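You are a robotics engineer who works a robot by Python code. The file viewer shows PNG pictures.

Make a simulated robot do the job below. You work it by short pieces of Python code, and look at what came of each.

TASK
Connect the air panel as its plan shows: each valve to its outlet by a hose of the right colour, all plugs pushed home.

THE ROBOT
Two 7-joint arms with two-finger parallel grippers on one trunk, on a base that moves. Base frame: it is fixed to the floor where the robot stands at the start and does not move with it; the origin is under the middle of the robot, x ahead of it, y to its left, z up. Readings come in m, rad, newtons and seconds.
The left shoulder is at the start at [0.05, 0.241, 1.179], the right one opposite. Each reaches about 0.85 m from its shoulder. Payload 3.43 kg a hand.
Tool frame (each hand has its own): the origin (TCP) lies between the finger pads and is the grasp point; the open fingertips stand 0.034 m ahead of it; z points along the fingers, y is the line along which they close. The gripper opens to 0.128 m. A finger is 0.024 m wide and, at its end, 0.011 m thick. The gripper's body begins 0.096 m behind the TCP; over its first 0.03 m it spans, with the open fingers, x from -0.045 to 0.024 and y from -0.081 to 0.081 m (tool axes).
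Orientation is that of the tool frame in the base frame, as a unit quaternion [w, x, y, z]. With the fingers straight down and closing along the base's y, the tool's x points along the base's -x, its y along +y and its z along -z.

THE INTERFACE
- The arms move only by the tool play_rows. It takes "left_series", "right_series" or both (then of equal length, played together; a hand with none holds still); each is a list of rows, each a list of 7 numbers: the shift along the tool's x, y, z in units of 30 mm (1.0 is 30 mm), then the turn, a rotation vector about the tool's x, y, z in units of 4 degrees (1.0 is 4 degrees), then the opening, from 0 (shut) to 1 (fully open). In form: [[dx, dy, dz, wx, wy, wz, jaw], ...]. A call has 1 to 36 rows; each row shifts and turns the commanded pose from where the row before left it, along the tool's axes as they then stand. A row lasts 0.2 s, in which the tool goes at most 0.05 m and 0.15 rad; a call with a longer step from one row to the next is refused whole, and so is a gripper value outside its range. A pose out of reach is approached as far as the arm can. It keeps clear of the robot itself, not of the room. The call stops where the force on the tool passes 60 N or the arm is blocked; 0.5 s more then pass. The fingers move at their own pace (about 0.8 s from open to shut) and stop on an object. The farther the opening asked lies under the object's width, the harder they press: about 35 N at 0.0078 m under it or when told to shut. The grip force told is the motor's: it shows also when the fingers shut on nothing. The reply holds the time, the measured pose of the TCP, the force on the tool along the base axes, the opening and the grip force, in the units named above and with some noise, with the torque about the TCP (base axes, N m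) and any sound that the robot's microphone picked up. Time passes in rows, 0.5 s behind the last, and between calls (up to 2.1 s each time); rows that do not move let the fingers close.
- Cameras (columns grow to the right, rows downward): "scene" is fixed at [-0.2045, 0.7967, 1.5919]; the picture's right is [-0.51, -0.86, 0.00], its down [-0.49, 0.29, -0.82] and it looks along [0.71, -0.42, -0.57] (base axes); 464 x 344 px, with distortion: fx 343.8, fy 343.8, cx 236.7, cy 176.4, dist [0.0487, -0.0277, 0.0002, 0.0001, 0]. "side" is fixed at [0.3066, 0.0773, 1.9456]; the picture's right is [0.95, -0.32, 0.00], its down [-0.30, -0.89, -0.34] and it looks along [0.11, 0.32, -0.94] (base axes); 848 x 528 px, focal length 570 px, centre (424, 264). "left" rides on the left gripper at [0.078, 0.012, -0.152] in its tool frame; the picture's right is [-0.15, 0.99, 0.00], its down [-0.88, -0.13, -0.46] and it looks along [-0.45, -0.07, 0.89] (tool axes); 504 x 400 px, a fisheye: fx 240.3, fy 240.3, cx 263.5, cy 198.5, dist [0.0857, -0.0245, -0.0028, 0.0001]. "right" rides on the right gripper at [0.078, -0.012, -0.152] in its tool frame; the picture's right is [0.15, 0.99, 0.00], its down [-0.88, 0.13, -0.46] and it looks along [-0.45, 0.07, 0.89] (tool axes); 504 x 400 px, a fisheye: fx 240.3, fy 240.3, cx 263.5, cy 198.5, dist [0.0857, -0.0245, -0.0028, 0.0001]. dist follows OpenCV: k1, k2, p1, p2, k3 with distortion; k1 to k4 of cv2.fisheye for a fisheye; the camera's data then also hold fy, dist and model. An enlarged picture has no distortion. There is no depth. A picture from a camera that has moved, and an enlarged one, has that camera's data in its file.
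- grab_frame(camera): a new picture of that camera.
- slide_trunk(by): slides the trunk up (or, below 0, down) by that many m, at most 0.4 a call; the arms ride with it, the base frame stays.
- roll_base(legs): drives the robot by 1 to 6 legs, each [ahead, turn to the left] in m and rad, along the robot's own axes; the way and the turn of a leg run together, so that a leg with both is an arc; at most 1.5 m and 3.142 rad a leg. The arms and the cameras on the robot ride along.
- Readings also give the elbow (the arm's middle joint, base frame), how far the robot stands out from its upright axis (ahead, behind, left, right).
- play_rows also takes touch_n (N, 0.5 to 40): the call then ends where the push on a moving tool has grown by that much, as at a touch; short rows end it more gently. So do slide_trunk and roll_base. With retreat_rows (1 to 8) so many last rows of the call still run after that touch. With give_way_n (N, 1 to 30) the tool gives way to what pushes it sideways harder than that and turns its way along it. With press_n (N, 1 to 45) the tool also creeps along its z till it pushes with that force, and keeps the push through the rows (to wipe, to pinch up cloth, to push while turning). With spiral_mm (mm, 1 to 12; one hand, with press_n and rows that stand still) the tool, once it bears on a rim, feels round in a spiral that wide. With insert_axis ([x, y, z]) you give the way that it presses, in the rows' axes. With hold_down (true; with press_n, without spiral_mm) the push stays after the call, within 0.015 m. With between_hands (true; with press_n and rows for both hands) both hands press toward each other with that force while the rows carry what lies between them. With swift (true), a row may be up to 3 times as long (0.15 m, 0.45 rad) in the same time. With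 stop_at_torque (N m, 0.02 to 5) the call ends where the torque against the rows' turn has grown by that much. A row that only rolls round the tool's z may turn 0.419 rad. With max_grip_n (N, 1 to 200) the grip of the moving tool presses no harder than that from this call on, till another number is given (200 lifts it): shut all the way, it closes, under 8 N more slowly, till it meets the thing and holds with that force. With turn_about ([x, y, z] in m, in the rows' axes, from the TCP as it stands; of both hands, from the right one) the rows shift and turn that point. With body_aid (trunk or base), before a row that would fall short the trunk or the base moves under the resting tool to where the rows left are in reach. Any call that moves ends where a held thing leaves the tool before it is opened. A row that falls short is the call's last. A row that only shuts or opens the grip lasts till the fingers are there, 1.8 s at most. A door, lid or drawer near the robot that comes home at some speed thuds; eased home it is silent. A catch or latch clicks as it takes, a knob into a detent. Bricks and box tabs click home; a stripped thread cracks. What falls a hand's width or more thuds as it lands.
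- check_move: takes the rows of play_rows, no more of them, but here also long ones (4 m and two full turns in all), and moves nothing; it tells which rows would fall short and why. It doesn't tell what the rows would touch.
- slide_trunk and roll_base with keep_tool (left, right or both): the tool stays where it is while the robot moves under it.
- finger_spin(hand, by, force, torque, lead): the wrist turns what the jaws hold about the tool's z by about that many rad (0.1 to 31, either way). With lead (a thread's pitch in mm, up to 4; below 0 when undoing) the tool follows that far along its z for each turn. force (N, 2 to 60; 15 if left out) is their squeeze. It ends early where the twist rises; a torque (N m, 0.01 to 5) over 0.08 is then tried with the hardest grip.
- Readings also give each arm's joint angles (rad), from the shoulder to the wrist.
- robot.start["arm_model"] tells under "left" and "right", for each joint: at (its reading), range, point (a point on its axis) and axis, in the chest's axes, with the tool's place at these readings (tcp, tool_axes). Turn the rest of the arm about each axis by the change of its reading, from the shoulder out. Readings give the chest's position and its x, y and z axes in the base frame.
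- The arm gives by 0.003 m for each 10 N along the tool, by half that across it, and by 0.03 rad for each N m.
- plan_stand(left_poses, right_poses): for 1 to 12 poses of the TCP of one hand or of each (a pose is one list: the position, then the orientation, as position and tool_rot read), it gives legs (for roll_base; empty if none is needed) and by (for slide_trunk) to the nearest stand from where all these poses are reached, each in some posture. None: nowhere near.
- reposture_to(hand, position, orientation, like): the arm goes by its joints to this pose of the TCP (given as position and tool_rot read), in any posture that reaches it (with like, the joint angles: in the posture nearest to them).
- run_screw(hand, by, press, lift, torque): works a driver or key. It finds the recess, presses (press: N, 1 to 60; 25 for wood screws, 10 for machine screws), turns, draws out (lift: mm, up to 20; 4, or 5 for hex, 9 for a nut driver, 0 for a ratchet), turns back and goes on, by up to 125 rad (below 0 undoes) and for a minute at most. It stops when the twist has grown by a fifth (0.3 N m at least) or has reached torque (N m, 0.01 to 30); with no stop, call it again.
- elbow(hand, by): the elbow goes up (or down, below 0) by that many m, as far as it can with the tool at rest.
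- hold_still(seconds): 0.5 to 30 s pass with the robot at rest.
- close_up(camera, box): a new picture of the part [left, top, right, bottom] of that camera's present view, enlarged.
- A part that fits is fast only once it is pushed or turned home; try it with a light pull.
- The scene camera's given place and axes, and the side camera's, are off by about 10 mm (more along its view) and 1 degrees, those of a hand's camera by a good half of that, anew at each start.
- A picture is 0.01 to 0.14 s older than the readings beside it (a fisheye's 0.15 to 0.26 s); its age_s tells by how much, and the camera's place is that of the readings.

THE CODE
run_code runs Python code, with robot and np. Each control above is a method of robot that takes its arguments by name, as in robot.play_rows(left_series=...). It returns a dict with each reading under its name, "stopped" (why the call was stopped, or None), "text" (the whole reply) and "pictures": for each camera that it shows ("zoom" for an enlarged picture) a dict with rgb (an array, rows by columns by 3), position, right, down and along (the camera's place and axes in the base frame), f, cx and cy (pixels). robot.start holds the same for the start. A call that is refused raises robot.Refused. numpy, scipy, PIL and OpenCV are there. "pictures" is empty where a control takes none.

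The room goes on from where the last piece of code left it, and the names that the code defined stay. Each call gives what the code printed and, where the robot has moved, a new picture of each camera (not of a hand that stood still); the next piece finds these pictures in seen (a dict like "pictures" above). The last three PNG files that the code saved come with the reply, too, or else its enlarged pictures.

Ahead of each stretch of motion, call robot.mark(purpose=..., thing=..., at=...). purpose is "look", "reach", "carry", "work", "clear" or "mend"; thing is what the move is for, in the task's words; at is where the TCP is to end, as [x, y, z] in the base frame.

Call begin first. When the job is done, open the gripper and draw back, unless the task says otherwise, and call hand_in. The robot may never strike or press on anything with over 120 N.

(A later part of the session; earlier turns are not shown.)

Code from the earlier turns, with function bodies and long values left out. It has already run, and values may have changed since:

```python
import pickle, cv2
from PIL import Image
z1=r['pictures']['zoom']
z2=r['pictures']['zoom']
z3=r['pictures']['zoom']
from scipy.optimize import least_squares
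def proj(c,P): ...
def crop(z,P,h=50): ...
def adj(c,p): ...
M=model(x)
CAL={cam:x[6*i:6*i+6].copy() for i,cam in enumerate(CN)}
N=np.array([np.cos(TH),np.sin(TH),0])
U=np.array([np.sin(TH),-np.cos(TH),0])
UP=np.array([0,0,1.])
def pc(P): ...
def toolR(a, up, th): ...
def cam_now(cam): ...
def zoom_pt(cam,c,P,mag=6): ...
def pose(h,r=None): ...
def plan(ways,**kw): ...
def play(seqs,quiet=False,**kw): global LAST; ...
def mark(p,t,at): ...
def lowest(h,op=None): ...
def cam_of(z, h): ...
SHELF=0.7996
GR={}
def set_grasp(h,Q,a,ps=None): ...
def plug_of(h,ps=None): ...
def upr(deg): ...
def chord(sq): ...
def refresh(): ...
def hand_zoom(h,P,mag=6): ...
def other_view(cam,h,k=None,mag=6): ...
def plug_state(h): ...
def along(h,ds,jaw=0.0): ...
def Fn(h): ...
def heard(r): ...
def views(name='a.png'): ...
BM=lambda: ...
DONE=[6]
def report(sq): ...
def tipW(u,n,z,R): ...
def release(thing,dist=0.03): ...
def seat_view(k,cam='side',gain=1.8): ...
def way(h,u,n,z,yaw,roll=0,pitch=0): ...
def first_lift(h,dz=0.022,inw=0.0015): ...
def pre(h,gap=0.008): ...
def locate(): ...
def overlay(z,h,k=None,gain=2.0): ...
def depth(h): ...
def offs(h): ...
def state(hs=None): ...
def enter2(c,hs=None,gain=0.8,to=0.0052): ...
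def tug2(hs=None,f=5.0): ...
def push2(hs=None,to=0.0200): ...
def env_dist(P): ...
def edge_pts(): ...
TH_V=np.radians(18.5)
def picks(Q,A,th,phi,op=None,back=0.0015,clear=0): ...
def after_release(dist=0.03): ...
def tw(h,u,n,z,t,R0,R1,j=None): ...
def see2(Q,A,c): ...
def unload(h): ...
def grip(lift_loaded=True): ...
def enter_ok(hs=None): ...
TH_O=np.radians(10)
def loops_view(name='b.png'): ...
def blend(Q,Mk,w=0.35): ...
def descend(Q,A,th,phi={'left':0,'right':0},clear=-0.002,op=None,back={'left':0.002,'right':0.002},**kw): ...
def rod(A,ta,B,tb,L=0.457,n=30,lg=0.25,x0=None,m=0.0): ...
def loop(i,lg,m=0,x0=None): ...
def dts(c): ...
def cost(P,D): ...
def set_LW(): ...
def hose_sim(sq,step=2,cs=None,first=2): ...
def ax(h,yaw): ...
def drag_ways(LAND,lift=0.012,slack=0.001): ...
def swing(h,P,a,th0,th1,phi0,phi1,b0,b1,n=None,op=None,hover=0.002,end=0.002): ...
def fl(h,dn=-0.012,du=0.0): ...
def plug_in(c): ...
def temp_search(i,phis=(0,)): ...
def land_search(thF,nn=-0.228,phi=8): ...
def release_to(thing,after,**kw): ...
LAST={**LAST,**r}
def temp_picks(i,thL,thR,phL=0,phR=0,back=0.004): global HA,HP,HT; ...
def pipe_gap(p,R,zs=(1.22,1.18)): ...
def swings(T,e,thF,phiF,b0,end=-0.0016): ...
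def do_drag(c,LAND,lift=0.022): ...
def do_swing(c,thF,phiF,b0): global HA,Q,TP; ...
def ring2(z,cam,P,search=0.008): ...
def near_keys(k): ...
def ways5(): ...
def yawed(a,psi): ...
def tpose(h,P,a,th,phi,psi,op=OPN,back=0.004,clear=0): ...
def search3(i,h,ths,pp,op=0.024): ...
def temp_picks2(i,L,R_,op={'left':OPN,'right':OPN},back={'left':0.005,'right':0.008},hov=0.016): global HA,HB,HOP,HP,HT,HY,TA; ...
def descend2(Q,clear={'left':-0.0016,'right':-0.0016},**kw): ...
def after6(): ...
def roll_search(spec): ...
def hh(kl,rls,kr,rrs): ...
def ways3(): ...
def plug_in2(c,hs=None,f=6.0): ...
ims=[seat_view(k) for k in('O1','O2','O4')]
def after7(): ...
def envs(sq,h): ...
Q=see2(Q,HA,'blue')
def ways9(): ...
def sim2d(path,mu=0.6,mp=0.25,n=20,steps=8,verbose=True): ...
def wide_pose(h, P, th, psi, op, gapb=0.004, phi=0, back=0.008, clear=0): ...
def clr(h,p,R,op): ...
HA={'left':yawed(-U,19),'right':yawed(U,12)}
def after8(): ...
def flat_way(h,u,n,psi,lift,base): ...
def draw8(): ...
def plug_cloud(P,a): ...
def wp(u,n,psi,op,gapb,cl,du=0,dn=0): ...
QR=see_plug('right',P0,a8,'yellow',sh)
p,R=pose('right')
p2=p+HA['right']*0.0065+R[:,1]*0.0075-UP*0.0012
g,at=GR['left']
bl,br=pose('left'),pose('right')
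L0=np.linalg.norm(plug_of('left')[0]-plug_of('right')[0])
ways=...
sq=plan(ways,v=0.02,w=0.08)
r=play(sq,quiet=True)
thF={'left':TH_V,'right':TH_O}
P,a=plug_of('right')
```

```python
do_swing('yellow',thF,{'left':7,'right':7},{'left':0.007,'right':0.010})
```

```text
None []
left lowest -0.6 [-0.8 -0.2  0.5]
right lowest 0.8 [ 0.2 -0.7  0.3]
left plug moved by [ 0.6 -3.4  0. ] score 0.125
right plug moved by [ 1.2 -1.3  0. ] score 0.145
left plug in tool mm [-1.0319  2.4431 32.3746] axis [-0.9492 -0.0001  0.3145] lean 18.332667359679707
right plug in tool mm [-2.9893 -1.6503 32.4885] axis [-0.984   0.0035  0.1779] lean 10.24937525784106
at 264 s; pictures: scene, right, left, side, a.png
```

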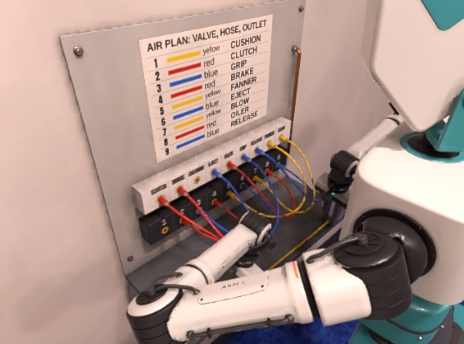

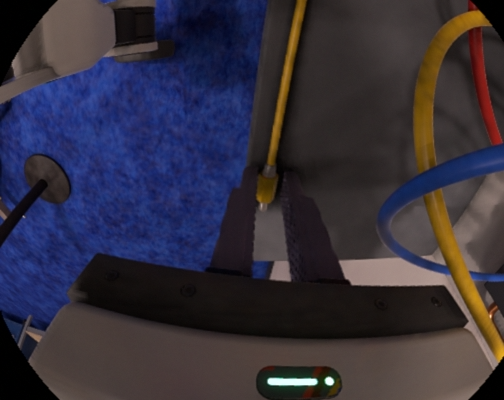

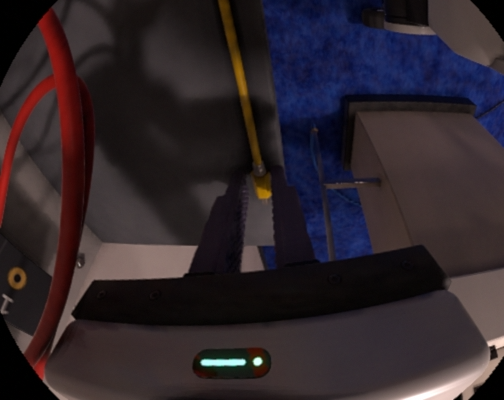

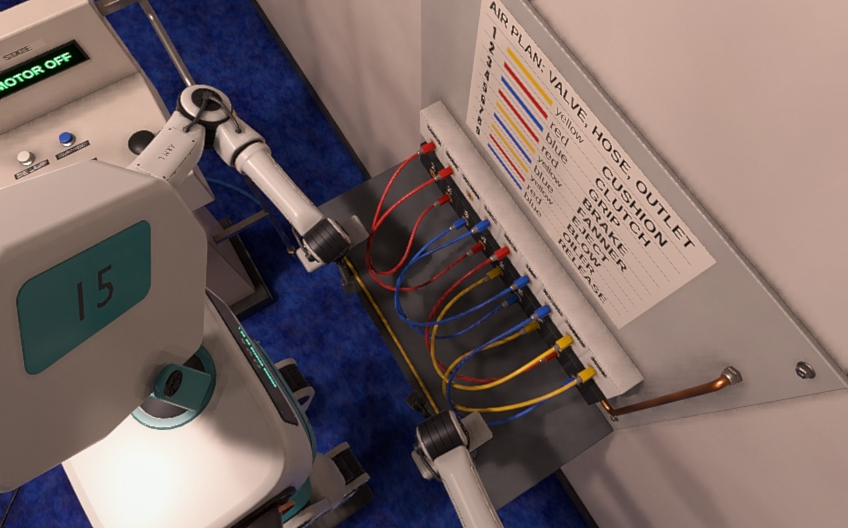

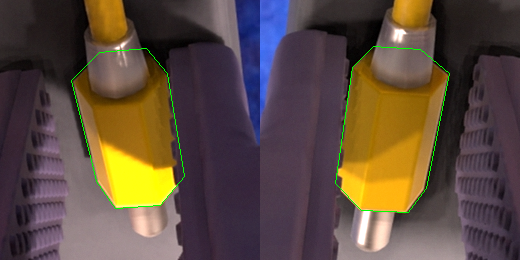

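```python
for h in Q: set_grasp(h,Q[h]+HA[h]*0.0012-UP*0.0005,HA[h])
roll_search((('left','V1',range(-34,-17,4)),('right','O3',range(0,21,5))))
tg={'left':('V1',-26),'right':('O3',8)}
def ways1():
    return {'right':[fl('right',du=-0.001),way('right',0.239,-0.253,-0.048,12,4),way('right',0.155,-0.245,0.062,32,-8),way('right',0.018,-0.172,0.152,58,-4),way('right',-0.095,-0.095,0.17,84,5),way('right',-0.119,-0.056,0.127,90,8),pre('right')],
      'left':[fl('left'),way('left',-0.25,-0.251,-0.068,11,-5),way('left',-0.29,-0.232,-0.03,28,1),way('left',-0.324,-0.163,0.0,55,-6),way('left',-0.3,-0.095,0.012,83,-21),way('left',-0.258,-0.054,0.005,90,-26),pre('left')]}
sq=plan(ways1());report(sq);chord(sq);hose_sim(sq,2);print([pipe_gap(*s[:2]) for s in sq['left']])
```

```text
left plug in tool mm [-2.0149  2.5043 33.2231] axis [-0.9492 -0.0001  0.3145] lean 18.332667359679707
right plug in tool mm [-4.082  -1.7046 33.1907] axis [-0.984   0.0035  0.1779] lean 10.24937525784106
left V1 -34 ['20(2body) open 20 env 23', '20(2body) open 20 env 2']
left V1 -30 ['17(2body) open 16 env 23', '16(2body) open 16 env 2']
left V1 -26 ['12(2finger) open 10 env 23', '13(2body) open 13 env 2']
left V1 -22 ['6(2finger) open 3 env 23', '10(2body) open 7 env 2']
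left V1 -18 ['0(2finger) open -3 env 23', '3(2finger) open 0 env 2']
right O3 0 ['33(4tip) open 30 env 25', '33(4tip) open 30 env 4']
right O3 5 ['33(6tip) open 30 env 25', '33(6tip) open 30 env 4']
right O3 10 ['32(6tip) open 29 env 25', '32(6tip) open 29 env 4']
right O3 15 ['31(6tip) open 28 env 25', '31(6tip) open 28 env 4']
right O3 20 ['30(6tip) open 27 env 25', '30(6tip) open 27 env 4']
right min clearance mm finger-panel, finger-shelf, body: [25.2  9.  51.9] rows [20  0 20]
left min clearance mm finger-panel, finger-shelf, body: [23.3  9.4 30.9] rows [20  0 20]
hand-hand mm 95 row 20 of 21
right loops mm: -13(7body) 4(7body) 26 23 21 24 41 46 51 64 70 76 73 76 68 67 64 55 40 34 33
left loops mm: -7(4body) 0(4body) 12 15 11 9 8 8 9 11 16 21 22 24 27 30 33 32 23 15 13
right min joint margin 0.05 end q [ 1.83 -0.03 -1.7   1.14 -1.41  1.37 -1.89]
left min joint margin 0.18 end q [ 1.36  1.01 -1.49  1.68 -1.49  0.97 -2.54]
every row is in reach
slack mm [1, 4, 7, 9, 12, 15, 17, 20, 23, 25, 27, 30, 37, 44, 49, 52, 55, 69, 100, 122, 128]
2: low 18 front -269 near C9 76 [ 12 -59 -48]
4: low 49 front -297 near C7 50 [ -2 -50  -8]
6: low 75 front -314 near C2 56 [-22 -39 -34]
8: low 97 front -320 near C2 49 [-27 -32 -26]
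10: low 113 front -311 near C2 42 [-27 -28 -19]
12: low 121 front -301 near C2 36 [-23 -25 -14]
14: low 126 front -293 near C2 30 [-21 -18 -13]
16: low 130 front -277 near C2 23 [-17 -13  -9]
18: low 112 front -251 near C2 8 [-6 -5 -5]
20: low 99 front -230 near C2 4 [-1 -1 -4]
[148, 140, 130, 122, 113, 106, 100, 96, 94, 97, 104, 112, 117, 119, 118, 114, 107, 98, 94, 94, 94]
at 264 s; pictures: scene, side
```

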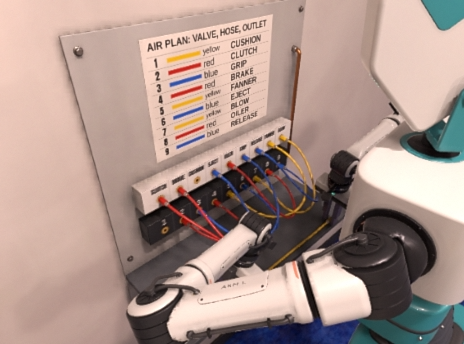

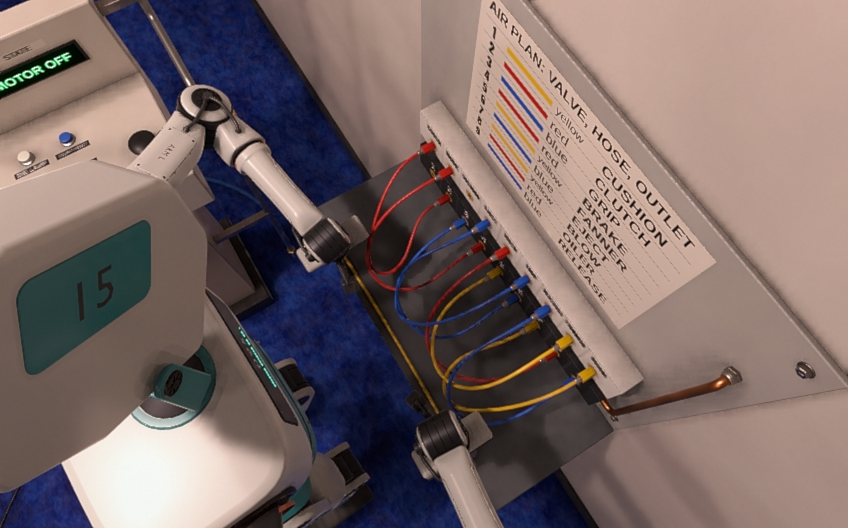

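```python
mark('reach','yellow hose',pose('left')[0])
if grip():
    sq=plan(ways1());mark('carry','yellow hose',sq['left'][-1][0]);r=play(sq);print(heard(r));refresh();locate();views()
    Image.fromarray(np.hstack([other_view('right','left','V1'),other_view('left','right','O3')])).save('b.png')
```

```text
grip [(0.0145, 34.9, array([-0.9,  0. ,  1.2])), (0.014, 35.5, array([1.3, 1.7, 3.3]))]
right rows 21 err mm [-0.7 -2.5  0.7] rot deg [-0.02  0.06  0.21]
left rows 21 err mm [ 0.9 -0.3 -1.5] rot deg [-0.02  0.39  0.23]
t 270.6 stopped: None
  left pc [-252.5999  -45.6967   26.3202] F(u,n,z) [ 0.2  0.1 -0.5] T [-0.03, 0.04, -0.01] open 0.0145 grip 35.2 q [ 1.37  1.01 -1.52  1.68 -1.5   0.95 -2.53]
  right pc [-116.2867  -45.5763  142.3202] F(u,n,z) [-0.1 -0.1  0.4] T [-0.02, -0.01, 0.0] open 0.0126 grip 35.6 q [ 1.74 -0.02 -1.57  1.16 -1.54  1.44 -1.88]
  > left joints allow a turn about the tool's z of: [0.349, -5.585]
  > right joints allow a turn about the tool's z of: [4.887, -1.047]
[]
left resect ['V1', 'O3'] shift mm [-1.83  1.61  0.09] rot mrad [-0.2  0.3  0.9] rms 0.18
left V1 off u -0.9 z -1.7  tip depth -7.4 axis [-0.004  1.    -0.   ]
right resect ['O3', 'V1'] shift mm [ 0.36 -0.06 -0.54] rot mrad [-0.3 -0.3 -0.4] rms 0.15
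right O3 off u -1.7 z -0.5  tip depth -9.7 axis [-0.003  1.     0.   ]
at 271 s; pictures: scene, right, left, side, a.png, b.png
```

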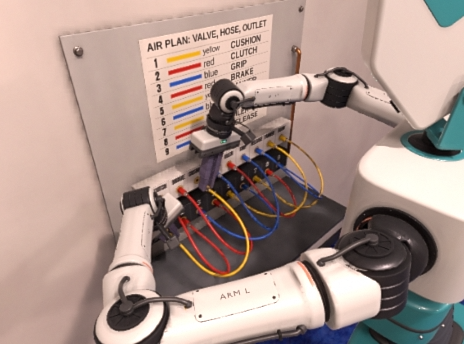

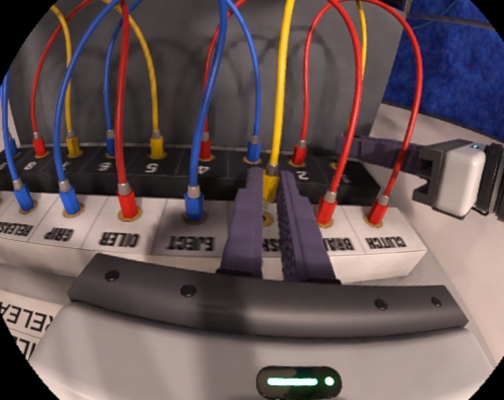

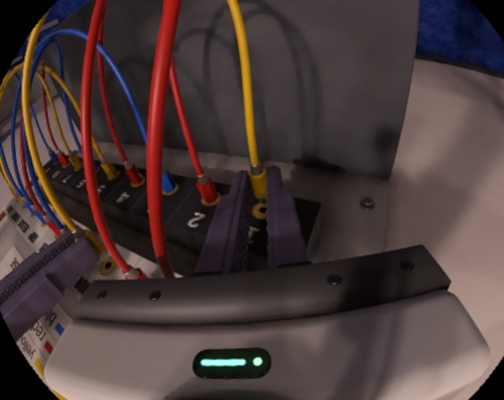

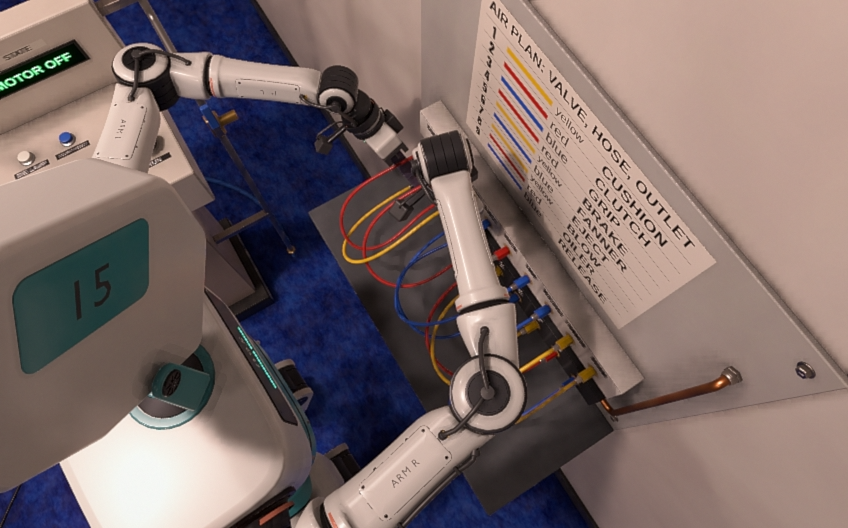

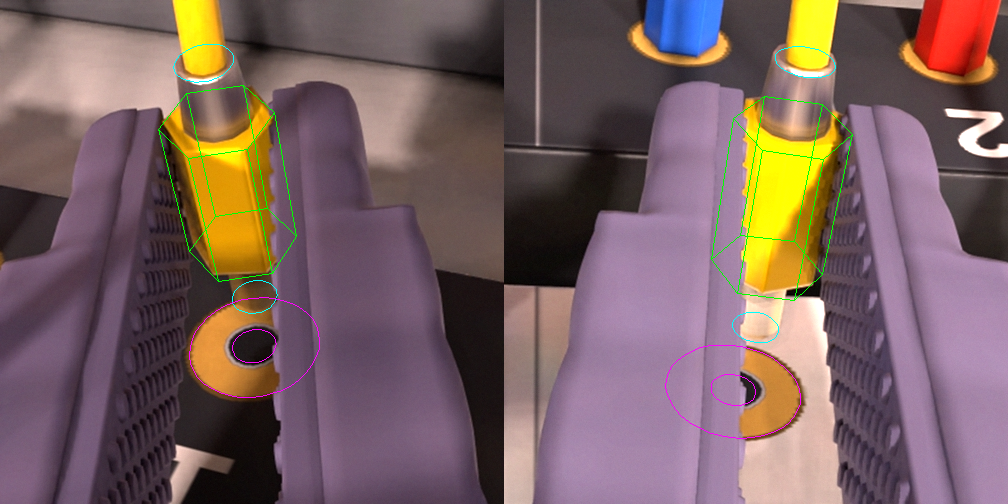

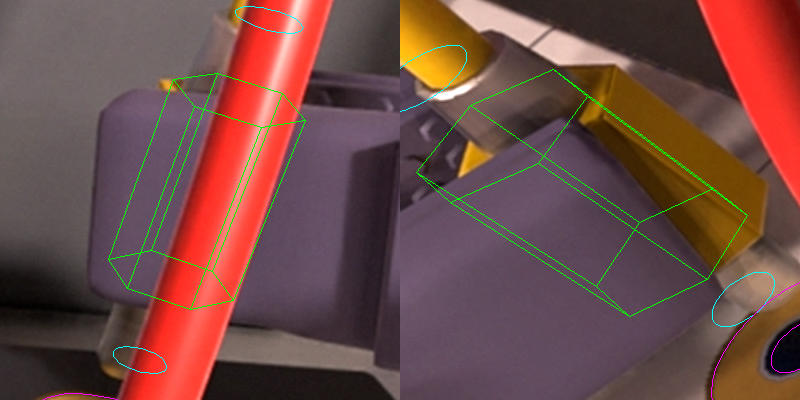

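```python
def big(cam,P,half=170):
    z=adj(cam_of(zoom_pt(cam,cam_now(cam),P,6),cam),CAL[cam])
    z={**z,'rgb':cv2.resize(z['rgb'],None,fx=1.4,fy=1.4,interpolation=cv2.INTER_CUBIC),'f':z['f']*1.4,'cx':z['cx']*1.4+.2,'cy':z['cy']*1.4+.2}
    return z
ZZ={};rows=[]
for h in('left','right'):
    P,a=plug_of(h);row=[]
    for cam in(h,'right' if h=='left' else 'left'):
        z=big(cam,P+a*0.006);ZZ[h,cam]=z;im=np.clip(z['rgb'].astype(float)*1.7,0,255).astype(np.uint8)
        for s in(-0.022,0.025):
            uv=proj(z,P+a*s)[0];cv2.drawMarker(im,tuple(np.int32(np.round(uv))),(0,255,255),cv2.MARKER_CROSS,14,1);print(h,cam,s,np.round(uv))
        uv=proj(z,M[tg[h][0]])[0];cv2.drawMarker(im,tuple(np.int32(np.round(uv))),(255,0,255),cv2.MARKER_CROSS,14,1)
        row.append(im)
    Image.fromarray(np.hstack(row)).save('%s.png'%h)
```

```text
left left -0.022 [287. 127.]
left left 0.025 [360. 460.]
left right -0.022 [397. 227.]
left right 0.025 [304. 473.]
right right -0.022 [411. 128.]
right right 0.025 [340. 507.]
right left -0.022 [244. 211.]
right left 0.025 [477. 371.]
at 271 s; pictures: left.png, right.png
```

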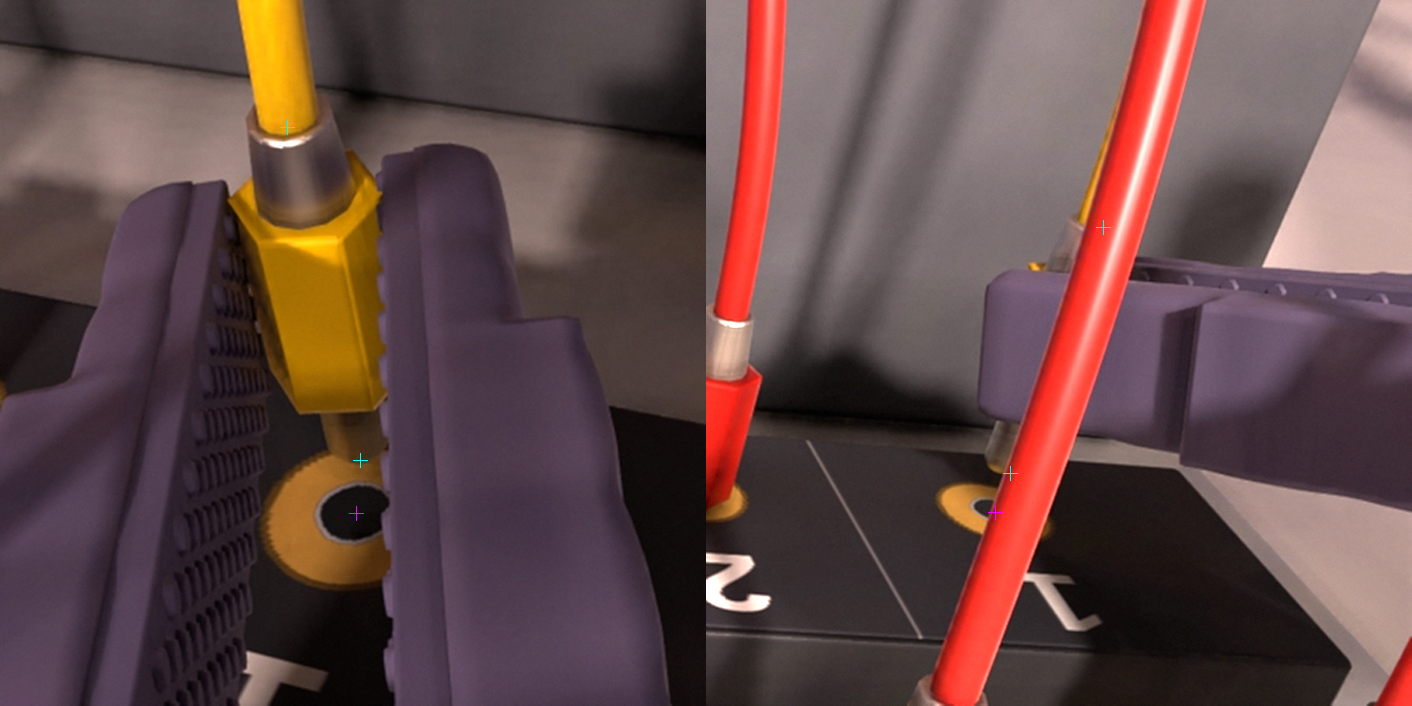

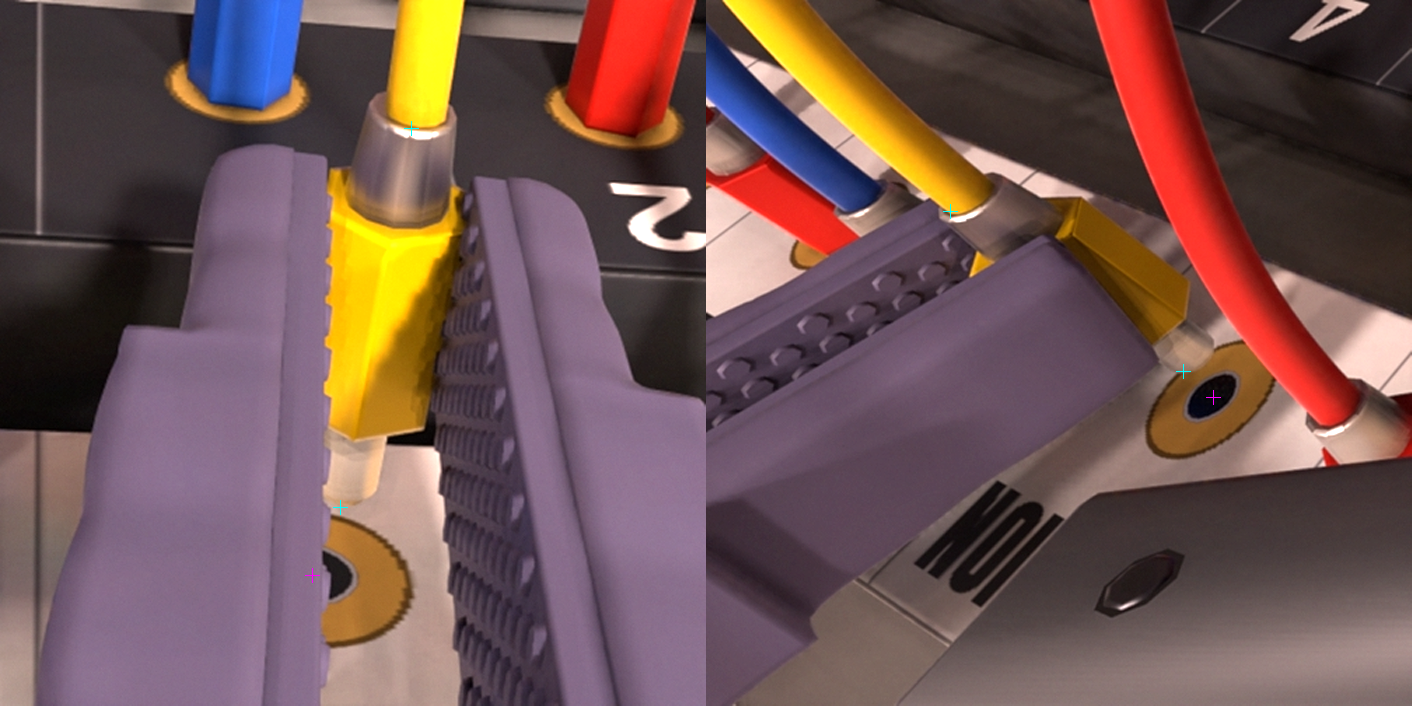

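```python
OBS={'left':{'left':[(-0.022,(289,121)),(0.0245,(358,447))],'right':[(-0.022,(381,224)),(0.0245,(293,465))]},
     'right':{'right':[(-0.022,(412,115)),(0.0245,(348,488))],'left':[(-0.022,(264,197)),(0.0245,(486,352))]}}
FIT={}
for h in OBS:
    P,a=plug_of(h)
    def rs(y): return np.concatenate([proj(ZZ[h,c],P+BM()@y[:3]*0.001+(a+U*y[3]*0.01+UP*y[4]*0.01)*s)[0]-np.array(uv) for c in OBS[h] for s,uv in OBS[h][c]]+[y[3:]*1.5])
    so=least_squares(rs,np.zeros(5));FIT[h]=so.x;print(h,np.round(so.x,2),np.round(so.fun,1),'tool',np.round(pose(h)[1].T@(BM()@so.x[:3]),2))
```

```text
left [ 1.18  0.9  -2.29  0.14 -0.  ] [-1.1 -2.3  0.6 -0.7  2.1  2.3 -0.8  3.1  0.2 -0. ] tool [-0.04 -0.08  2.73]
right [-0.66 -0.17 -2.53 -0.5  -0.02] [ 0.8 -2.  -2.8 -1.  -1.3  0.1  3.7  5.4 -0.8 -0. ] tool [0.63 0.3  2.52]
at 271 s; pictures: none, as the robot has not moved
```

```python
for h in('left','right'):
    g,at=GR[h];d=pose(h)[1].T@(BM()@FIT[h][:3])*0.001*0.8;d=d-at*(d@at);GR[h]=(g+d,at);plug_state(h)
enter2('yellow',gain=0.85,to=0.0056);views()
```

```text
left V1 off u 0.1 z -3.6  tip depth -7.4 axis [-0.004  1.    -0.   ]
right O3 off u -2.2 z -2.5  tip depth -9.7 axis [-0.003  1.     0.   ]
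None []
left V1 off u 1.5 z -0.2  tip depth 4.2 axis [ 0.     1.    -0.005]
    F [-1.8 -3.2 -0.8]
right O3 off u 0.0 z 0.9  tip depth 3.8 axis [-0.005  1.    -0.005]
    F [ 0.3 -3.7  0.7]
at 273 s; pictures: scene, right, left, side, a.png
```

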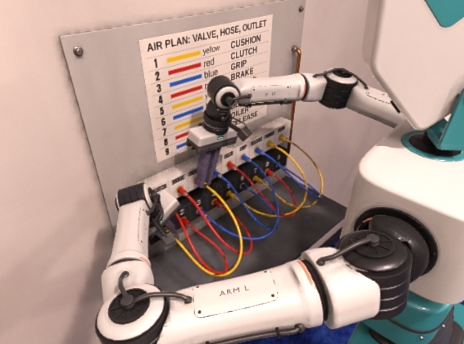

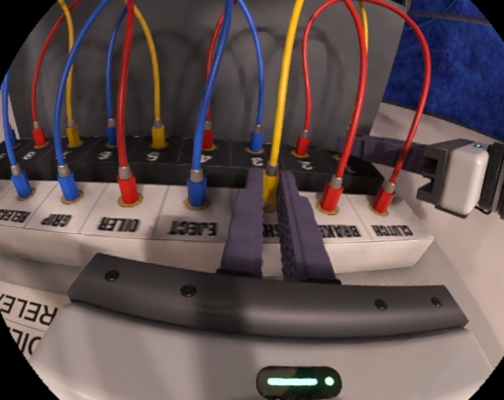

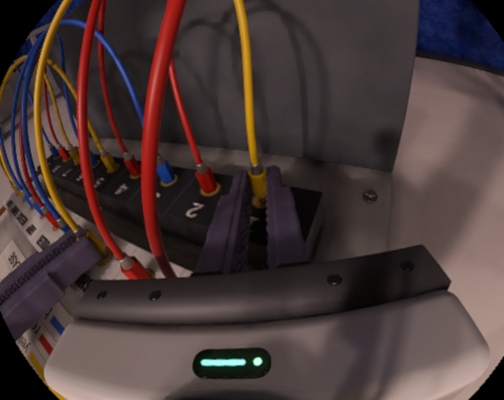

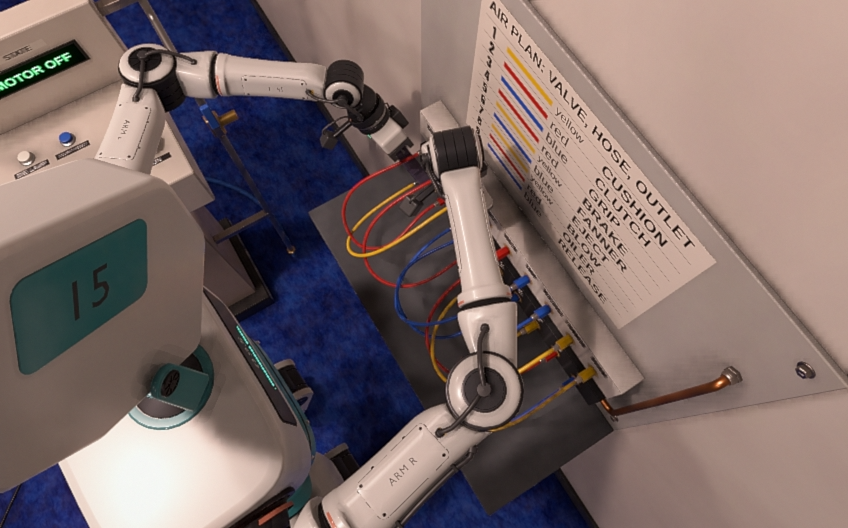

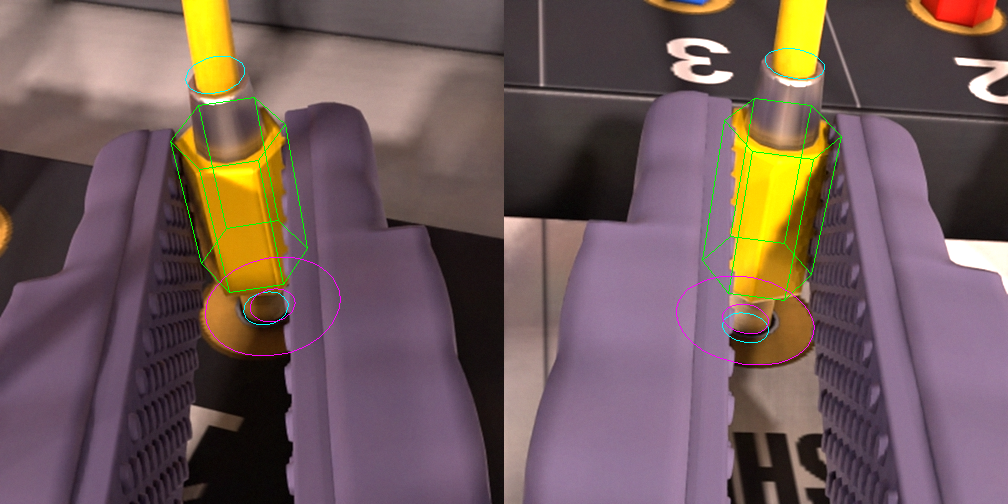

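```python
hs=['left','right'];sq={}
for h in hs:
    F=Fn(h);d0=depth(h)-min(F[1],0)/1750;lat=U*(F[0]/3000 if abs(F[0])>1.5 else 0)
    sq[h]=[(p+lat,R,j) for p,R,j in along(h,np.arange(1,8)/7*(0.0205-d0))]
r=play(sq,touch_n=25,quiet=True);print(r['stopped'],heard(r));state(hs)
if ' '.join(heard(r)).count('snap')>=2: print(tug2(hs,f=6.0))
views()
```

```text
None ['heard: snap, snap']
left V1 off u 0.5 z 0.6  tip depth 12.3 axis [ 0.011  1.    -0.018]
    F [ -0.5 -11.5   0.7]
right O3 off u -0.3 z 1.1  tip depth 13.2 axis [-0.004  1.    -0.012]
    F [  1.4 -11.3   0.2]
None []
left V1 off u 2.0 z -0.2  tip depth 12.8 axis [0.001 1.    0.005]
    F [-0.3  5.3 -2. ]
right O3 off u 0.0 z 0.4  tip depth 12.9 axis [0.002 1.    0.01 ]
    F [-2.   2.   1.7]
V1 HOLDS
O3 NOT SURE
False
at 276 s; pictures: scene, right, left, side, a.png
```

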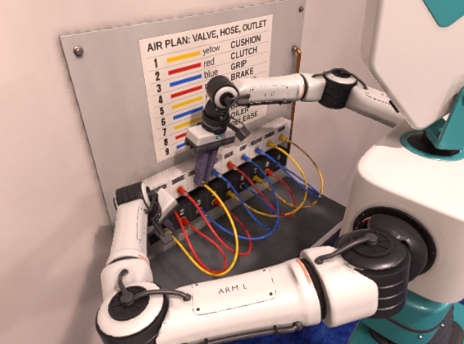

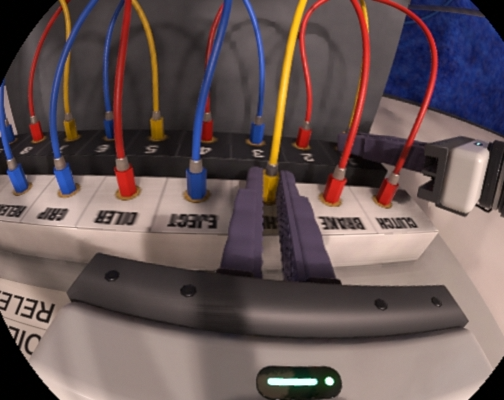

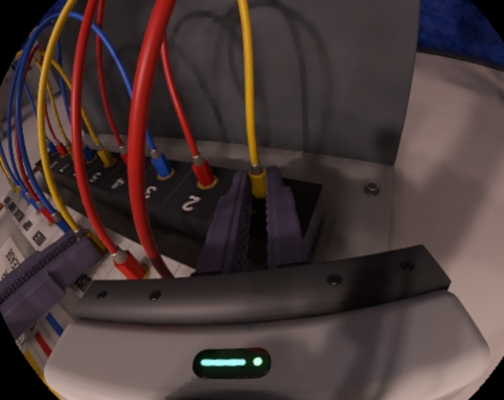

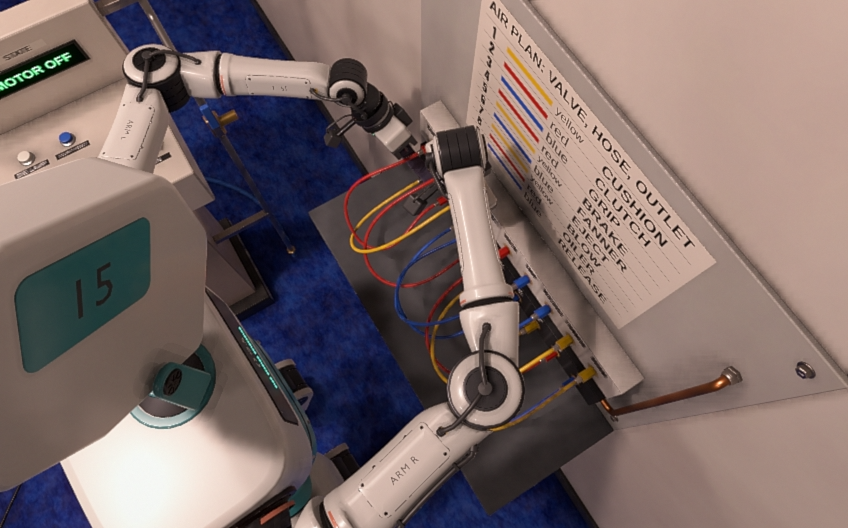

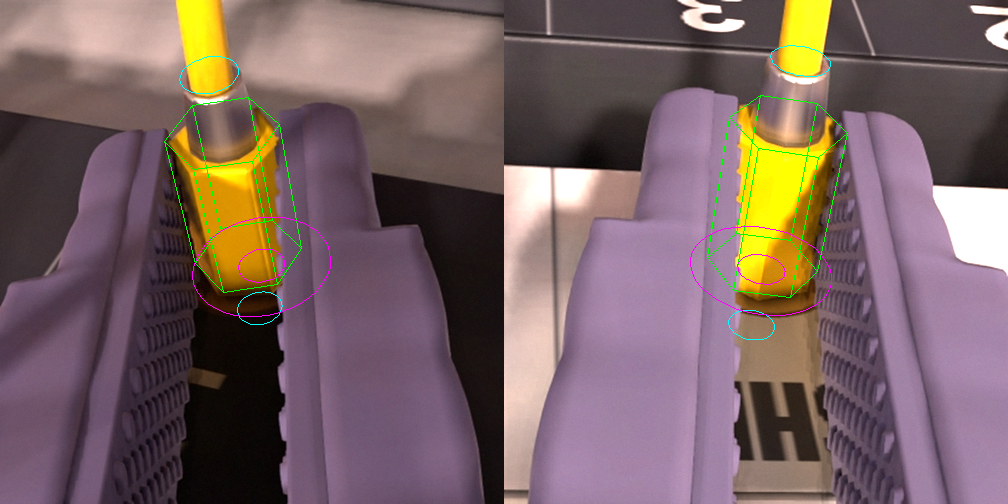

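```python
print(tug2(['right'],f=6.0))
Image.fromarray(np.hstack([other_view('right','left','V1'),other_view('left','right','O3')])).save('b.png')
```

```text
None []
right O3 off u 0.5 z 0.5  tip depth 12.8 axis [0.002 1.    0.017]
    F [-4.2  6.4  2.4]
O3 HOLDS
True
at 277 s; pictures: scene, side, b.png
```

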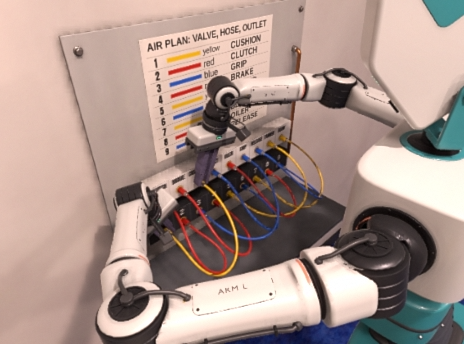

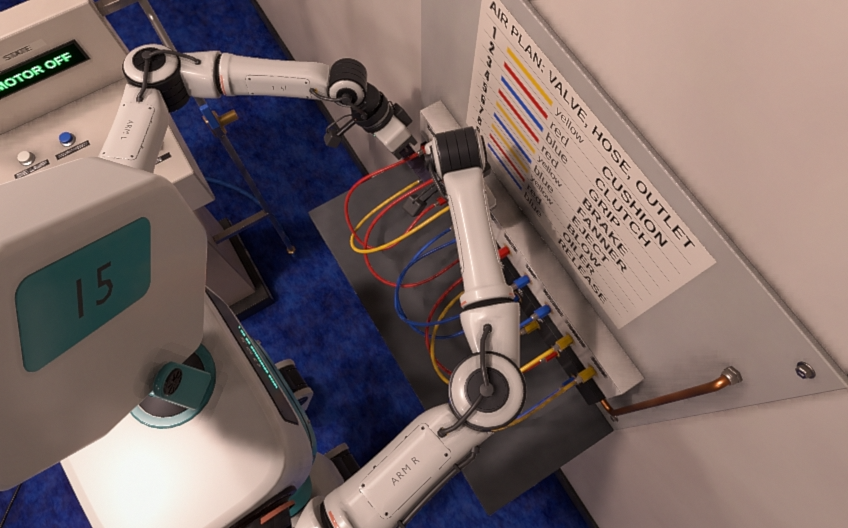

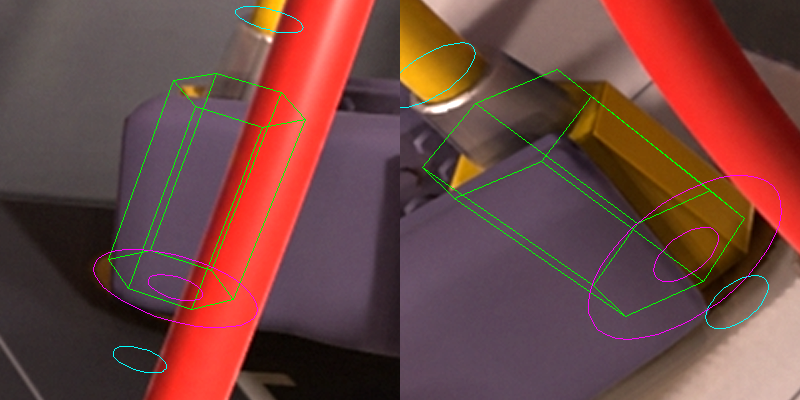

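```python
DONE.append(1);SAVE=dict(LAST)
def final_ways():
    Rl0,Rr0=pose('left')[1],pose('right')[1]
    Rl=toolR(N,upr(-5),np.radians(15));Rr=toolR(N,upr(0),np.radians(10))
    return {'left':[tw('left',-0.285,-0.05,0.08,0.1,Rl0,Rl),tw('left',-0.322,-0.09,0.17,0.6,Rl0,Rl,0.04),tw('left',-0.325,-0.115,0.235,1,Rl0,Rl,0.06)],
      'right':[tw('right',-0.095,-0.055,0.19,0.1,Rr0,Rr),tw('right',0.08,-0.10,0.245,0.6,Rr0,Rr,0.04),tw('right',0.27,-0.115,0.25,1,Rr0,Rr,0.06)]}
sq1=release_to('yellow hose',final_ways(),v=0.032);print(len(sq1['left']));report(sq1);print([pipe_gap(*s[:2]) for s in sq1['left']])
LAST.update(SAVE)
```

```text
19
left min clearance mm finger-panel, finger-shelf, body: [  2.1 112.6  10.3] rows [1 1 0]
right min clearance mm finger-panel, finger-shelf, body: [  4.4 230.6  33.4] rows [1 1 0]
hand-hand mm 95 row 1 of 19
left loops mm: -1(1tip) 2(1tip) 1(1tip) 14 17 24 25 32 43 55 67 78 89 100 110 120 129 135 137
right loops mm: -1(1tip) 2(1tip) 4(1tip) 23 49 71 90 106 115 126 133 137 140 142 145 145 148 147 146
left min joint margin 0.27 end q [ 1.99  1.07 -1.45  1.78 -1.36  1.74 -2.44]
right min joint margin 0.20 end q [ 2.24  1.02 -1.69  1.83 -1.25  1.81 -2.24]
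every row is in reach
[95, 95, 94, 92, 91, 91, 91, 91, 92, 92, 93, 93, 94, 93, 93, 92, 93, 94, 95]
at 277 s; pictures: scene, side
```

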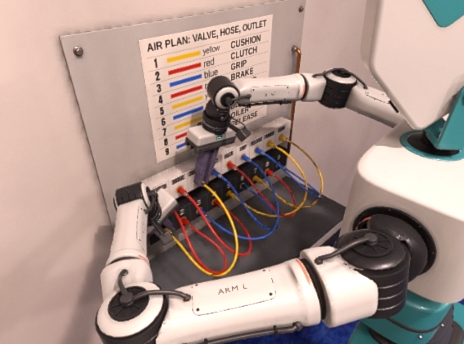

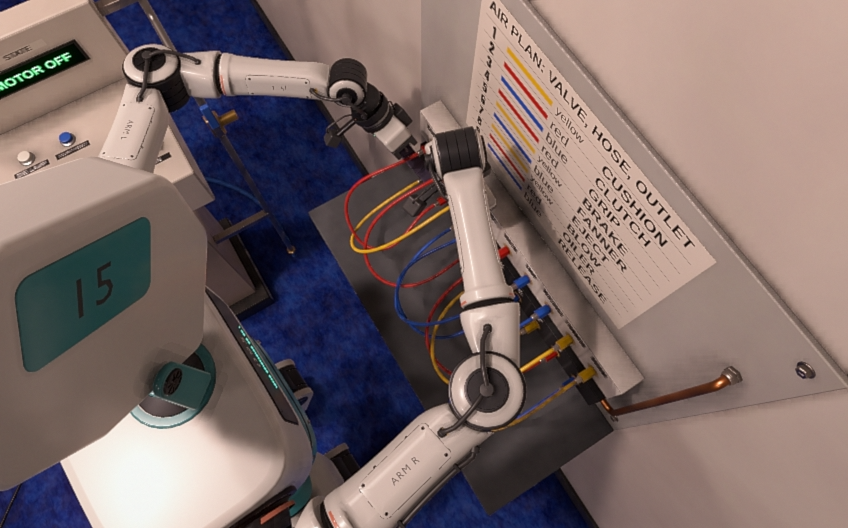

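```python
def final_ways():
    Rl0,Rr0=pose('left')[1],pose('right')[1]
    Rl=toolR(N,upr(0),np.radians(14));Rr=toolR(N,upr(0),np.radians(10))
    return {'left':[tw('left',-0.283,-0.05,0.08,0.2,Rl0,Rl),tw('left',-0.303,-0.085,0.17,0.75,Rl0,Rl,0.04),tw('left',-0.30,-0.11,0.24,1,Rl0,Rl,0.06)],
      'right':[tw('right',-0.095,-0.055,0.19,0.1,Rr0,Rr),tw('right',0.07,-0.10,0.24,0.6,Rr0,Rr,0.04),tw('right',0.25,-0.115,0.245,1,Rr0,Rr,0.06)]}
sq1=release_to('yellow hose',final_ways(),v=0.032);report(sq1);g=[pipe_gap(*s[:2],zs=(1.18,1.22,1.26,1.3,1.34)) for s in sq1['left']];print(g)
if min(g)>=82:
    mark('clear','yellow hose',sq1['left'][-1][0]);r=play(sq1);print(heard(r));refresh()
else: LAST.update(SAVE)
```

```text
left min clearance mm finger-panel, finger-shelf, body: [  2.1 112.6  10.3] rows [1 1 0]
right min clearance mm finger-panel, finger-shelf, body: [  4.4 230.6  33.4] rows [1 1 0]
hand-hand mm 95 row 1 of 19
left loops mm: -1(1tip) 2(1tip) 2(1tip) 14 16 22 20 22 31 42 53 66 78 90 102 113 124 131 133
right loops mm: -1(1tip) 2(1tip) 4(1tip) 22 47 69 87 103 111 123 127 133 134 138 139 141 141 144 143
left min joint margin 0.26 end q [ 2.09  0.95 -1.57  1.77 -1.36  1.74 -2.37]
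right min joint margin 0.23 end q [ 2.23  0.98 -1.69  1.85 -1.24  1.78 -2.19]
every row is in reach
[95, 95, 94, 92, 91, 92, 93, 93, 93, 92, 92, 93, 94, 95, 96, 97, 100, 102, 103]
left rows 19 err mm [0.2 0.9 2.4] rot deg [-0.36 -0.07 -0.17]
right rows 19 err mm [-1.4 -0.3  5.1] rot deg [-1.04 -0.46 -0.14]
t 281.9 stopped: None
  left pc [-299.8204 -117.3273  275.4202] F(u,n,z) [0.3 0.3 0.1] T [0.03, -0.02, 0.01] open 0.0591 grip 0.1 q [ 1.94  0.93 -1.38  1.74 -1.42  1.84 -2.37]
  right pc [ 248.6135 -121.198   283.6202] F(u,n,z) [-0.3  0.7 -0.1] T [0.03, 0.01, -0.02] open 0.0597 grip 0.1 q [ 2.1   0.95 -1.52  1.8  -1.28  1.88 -2.17]
  > left joints allow a turn about the tool's z of: [0.524, -5.411]
  > right joints allow a turn about the tool's z of: [5.236, -0.873]
[]
at 282 s; pictures: scene, right, left, side
```

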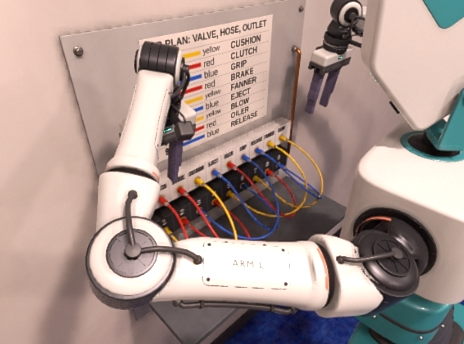

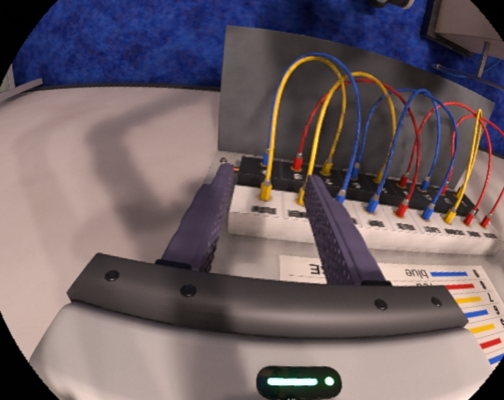

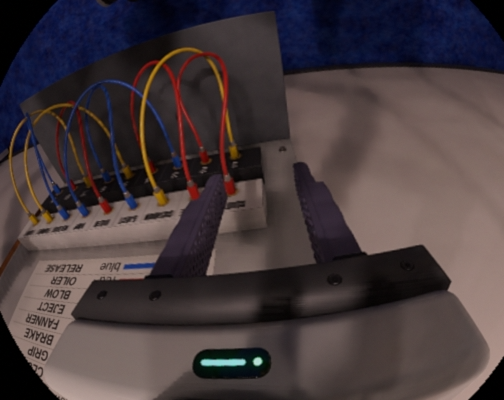

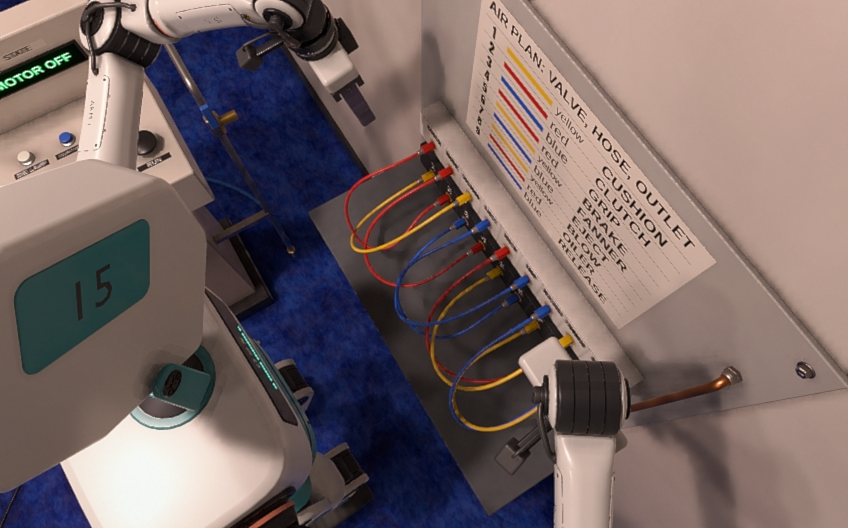

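```python
def sv(k):
    return seat_view(k,'right' if k in('V8','V9','O9') else 'side')
A_=[sv('V%d'%i) for i in range(1,10)];B_=[sv('O%d'%i) for i in range(1,10)]
Image.fromarray(np.vstack([np.hstack(A_[i:i+3]) for i in(0,3,6)]+[np.hstack(B_[i:i+3]) for i in(0,3,6)])).save('a.png')
z=robot.close_up(camera='side',box=[440,0,730,340])['pictures']['zoom']['rgb'];z2=robot.close_up(camera='side',box=[320,120,640,450])['pictures']['zoom']['rgb']
Image.fromarray(cv2.resize(z,None,fx=1.4,fy=1.4)).save('b.png')
z3=robot.close_up(camera='right',box=[215,30,504,260])['pictures']['zoom']['rgb'][::-1,::-1];z4=robot.close_up(camera='left',box=[0,30,290,260])['pictures']['zoom']['rgb'][::-1,::-1]
Image.fromarray(np.clip(np.hstack([cv2.resize(z4,(760,603)),cv2.resize(z3,(760,603))])*1.4,0,255).astype(np.uint8)).save('c.png')
```

```text
at 282 s; pictures: a.png, b.png, c.png
```

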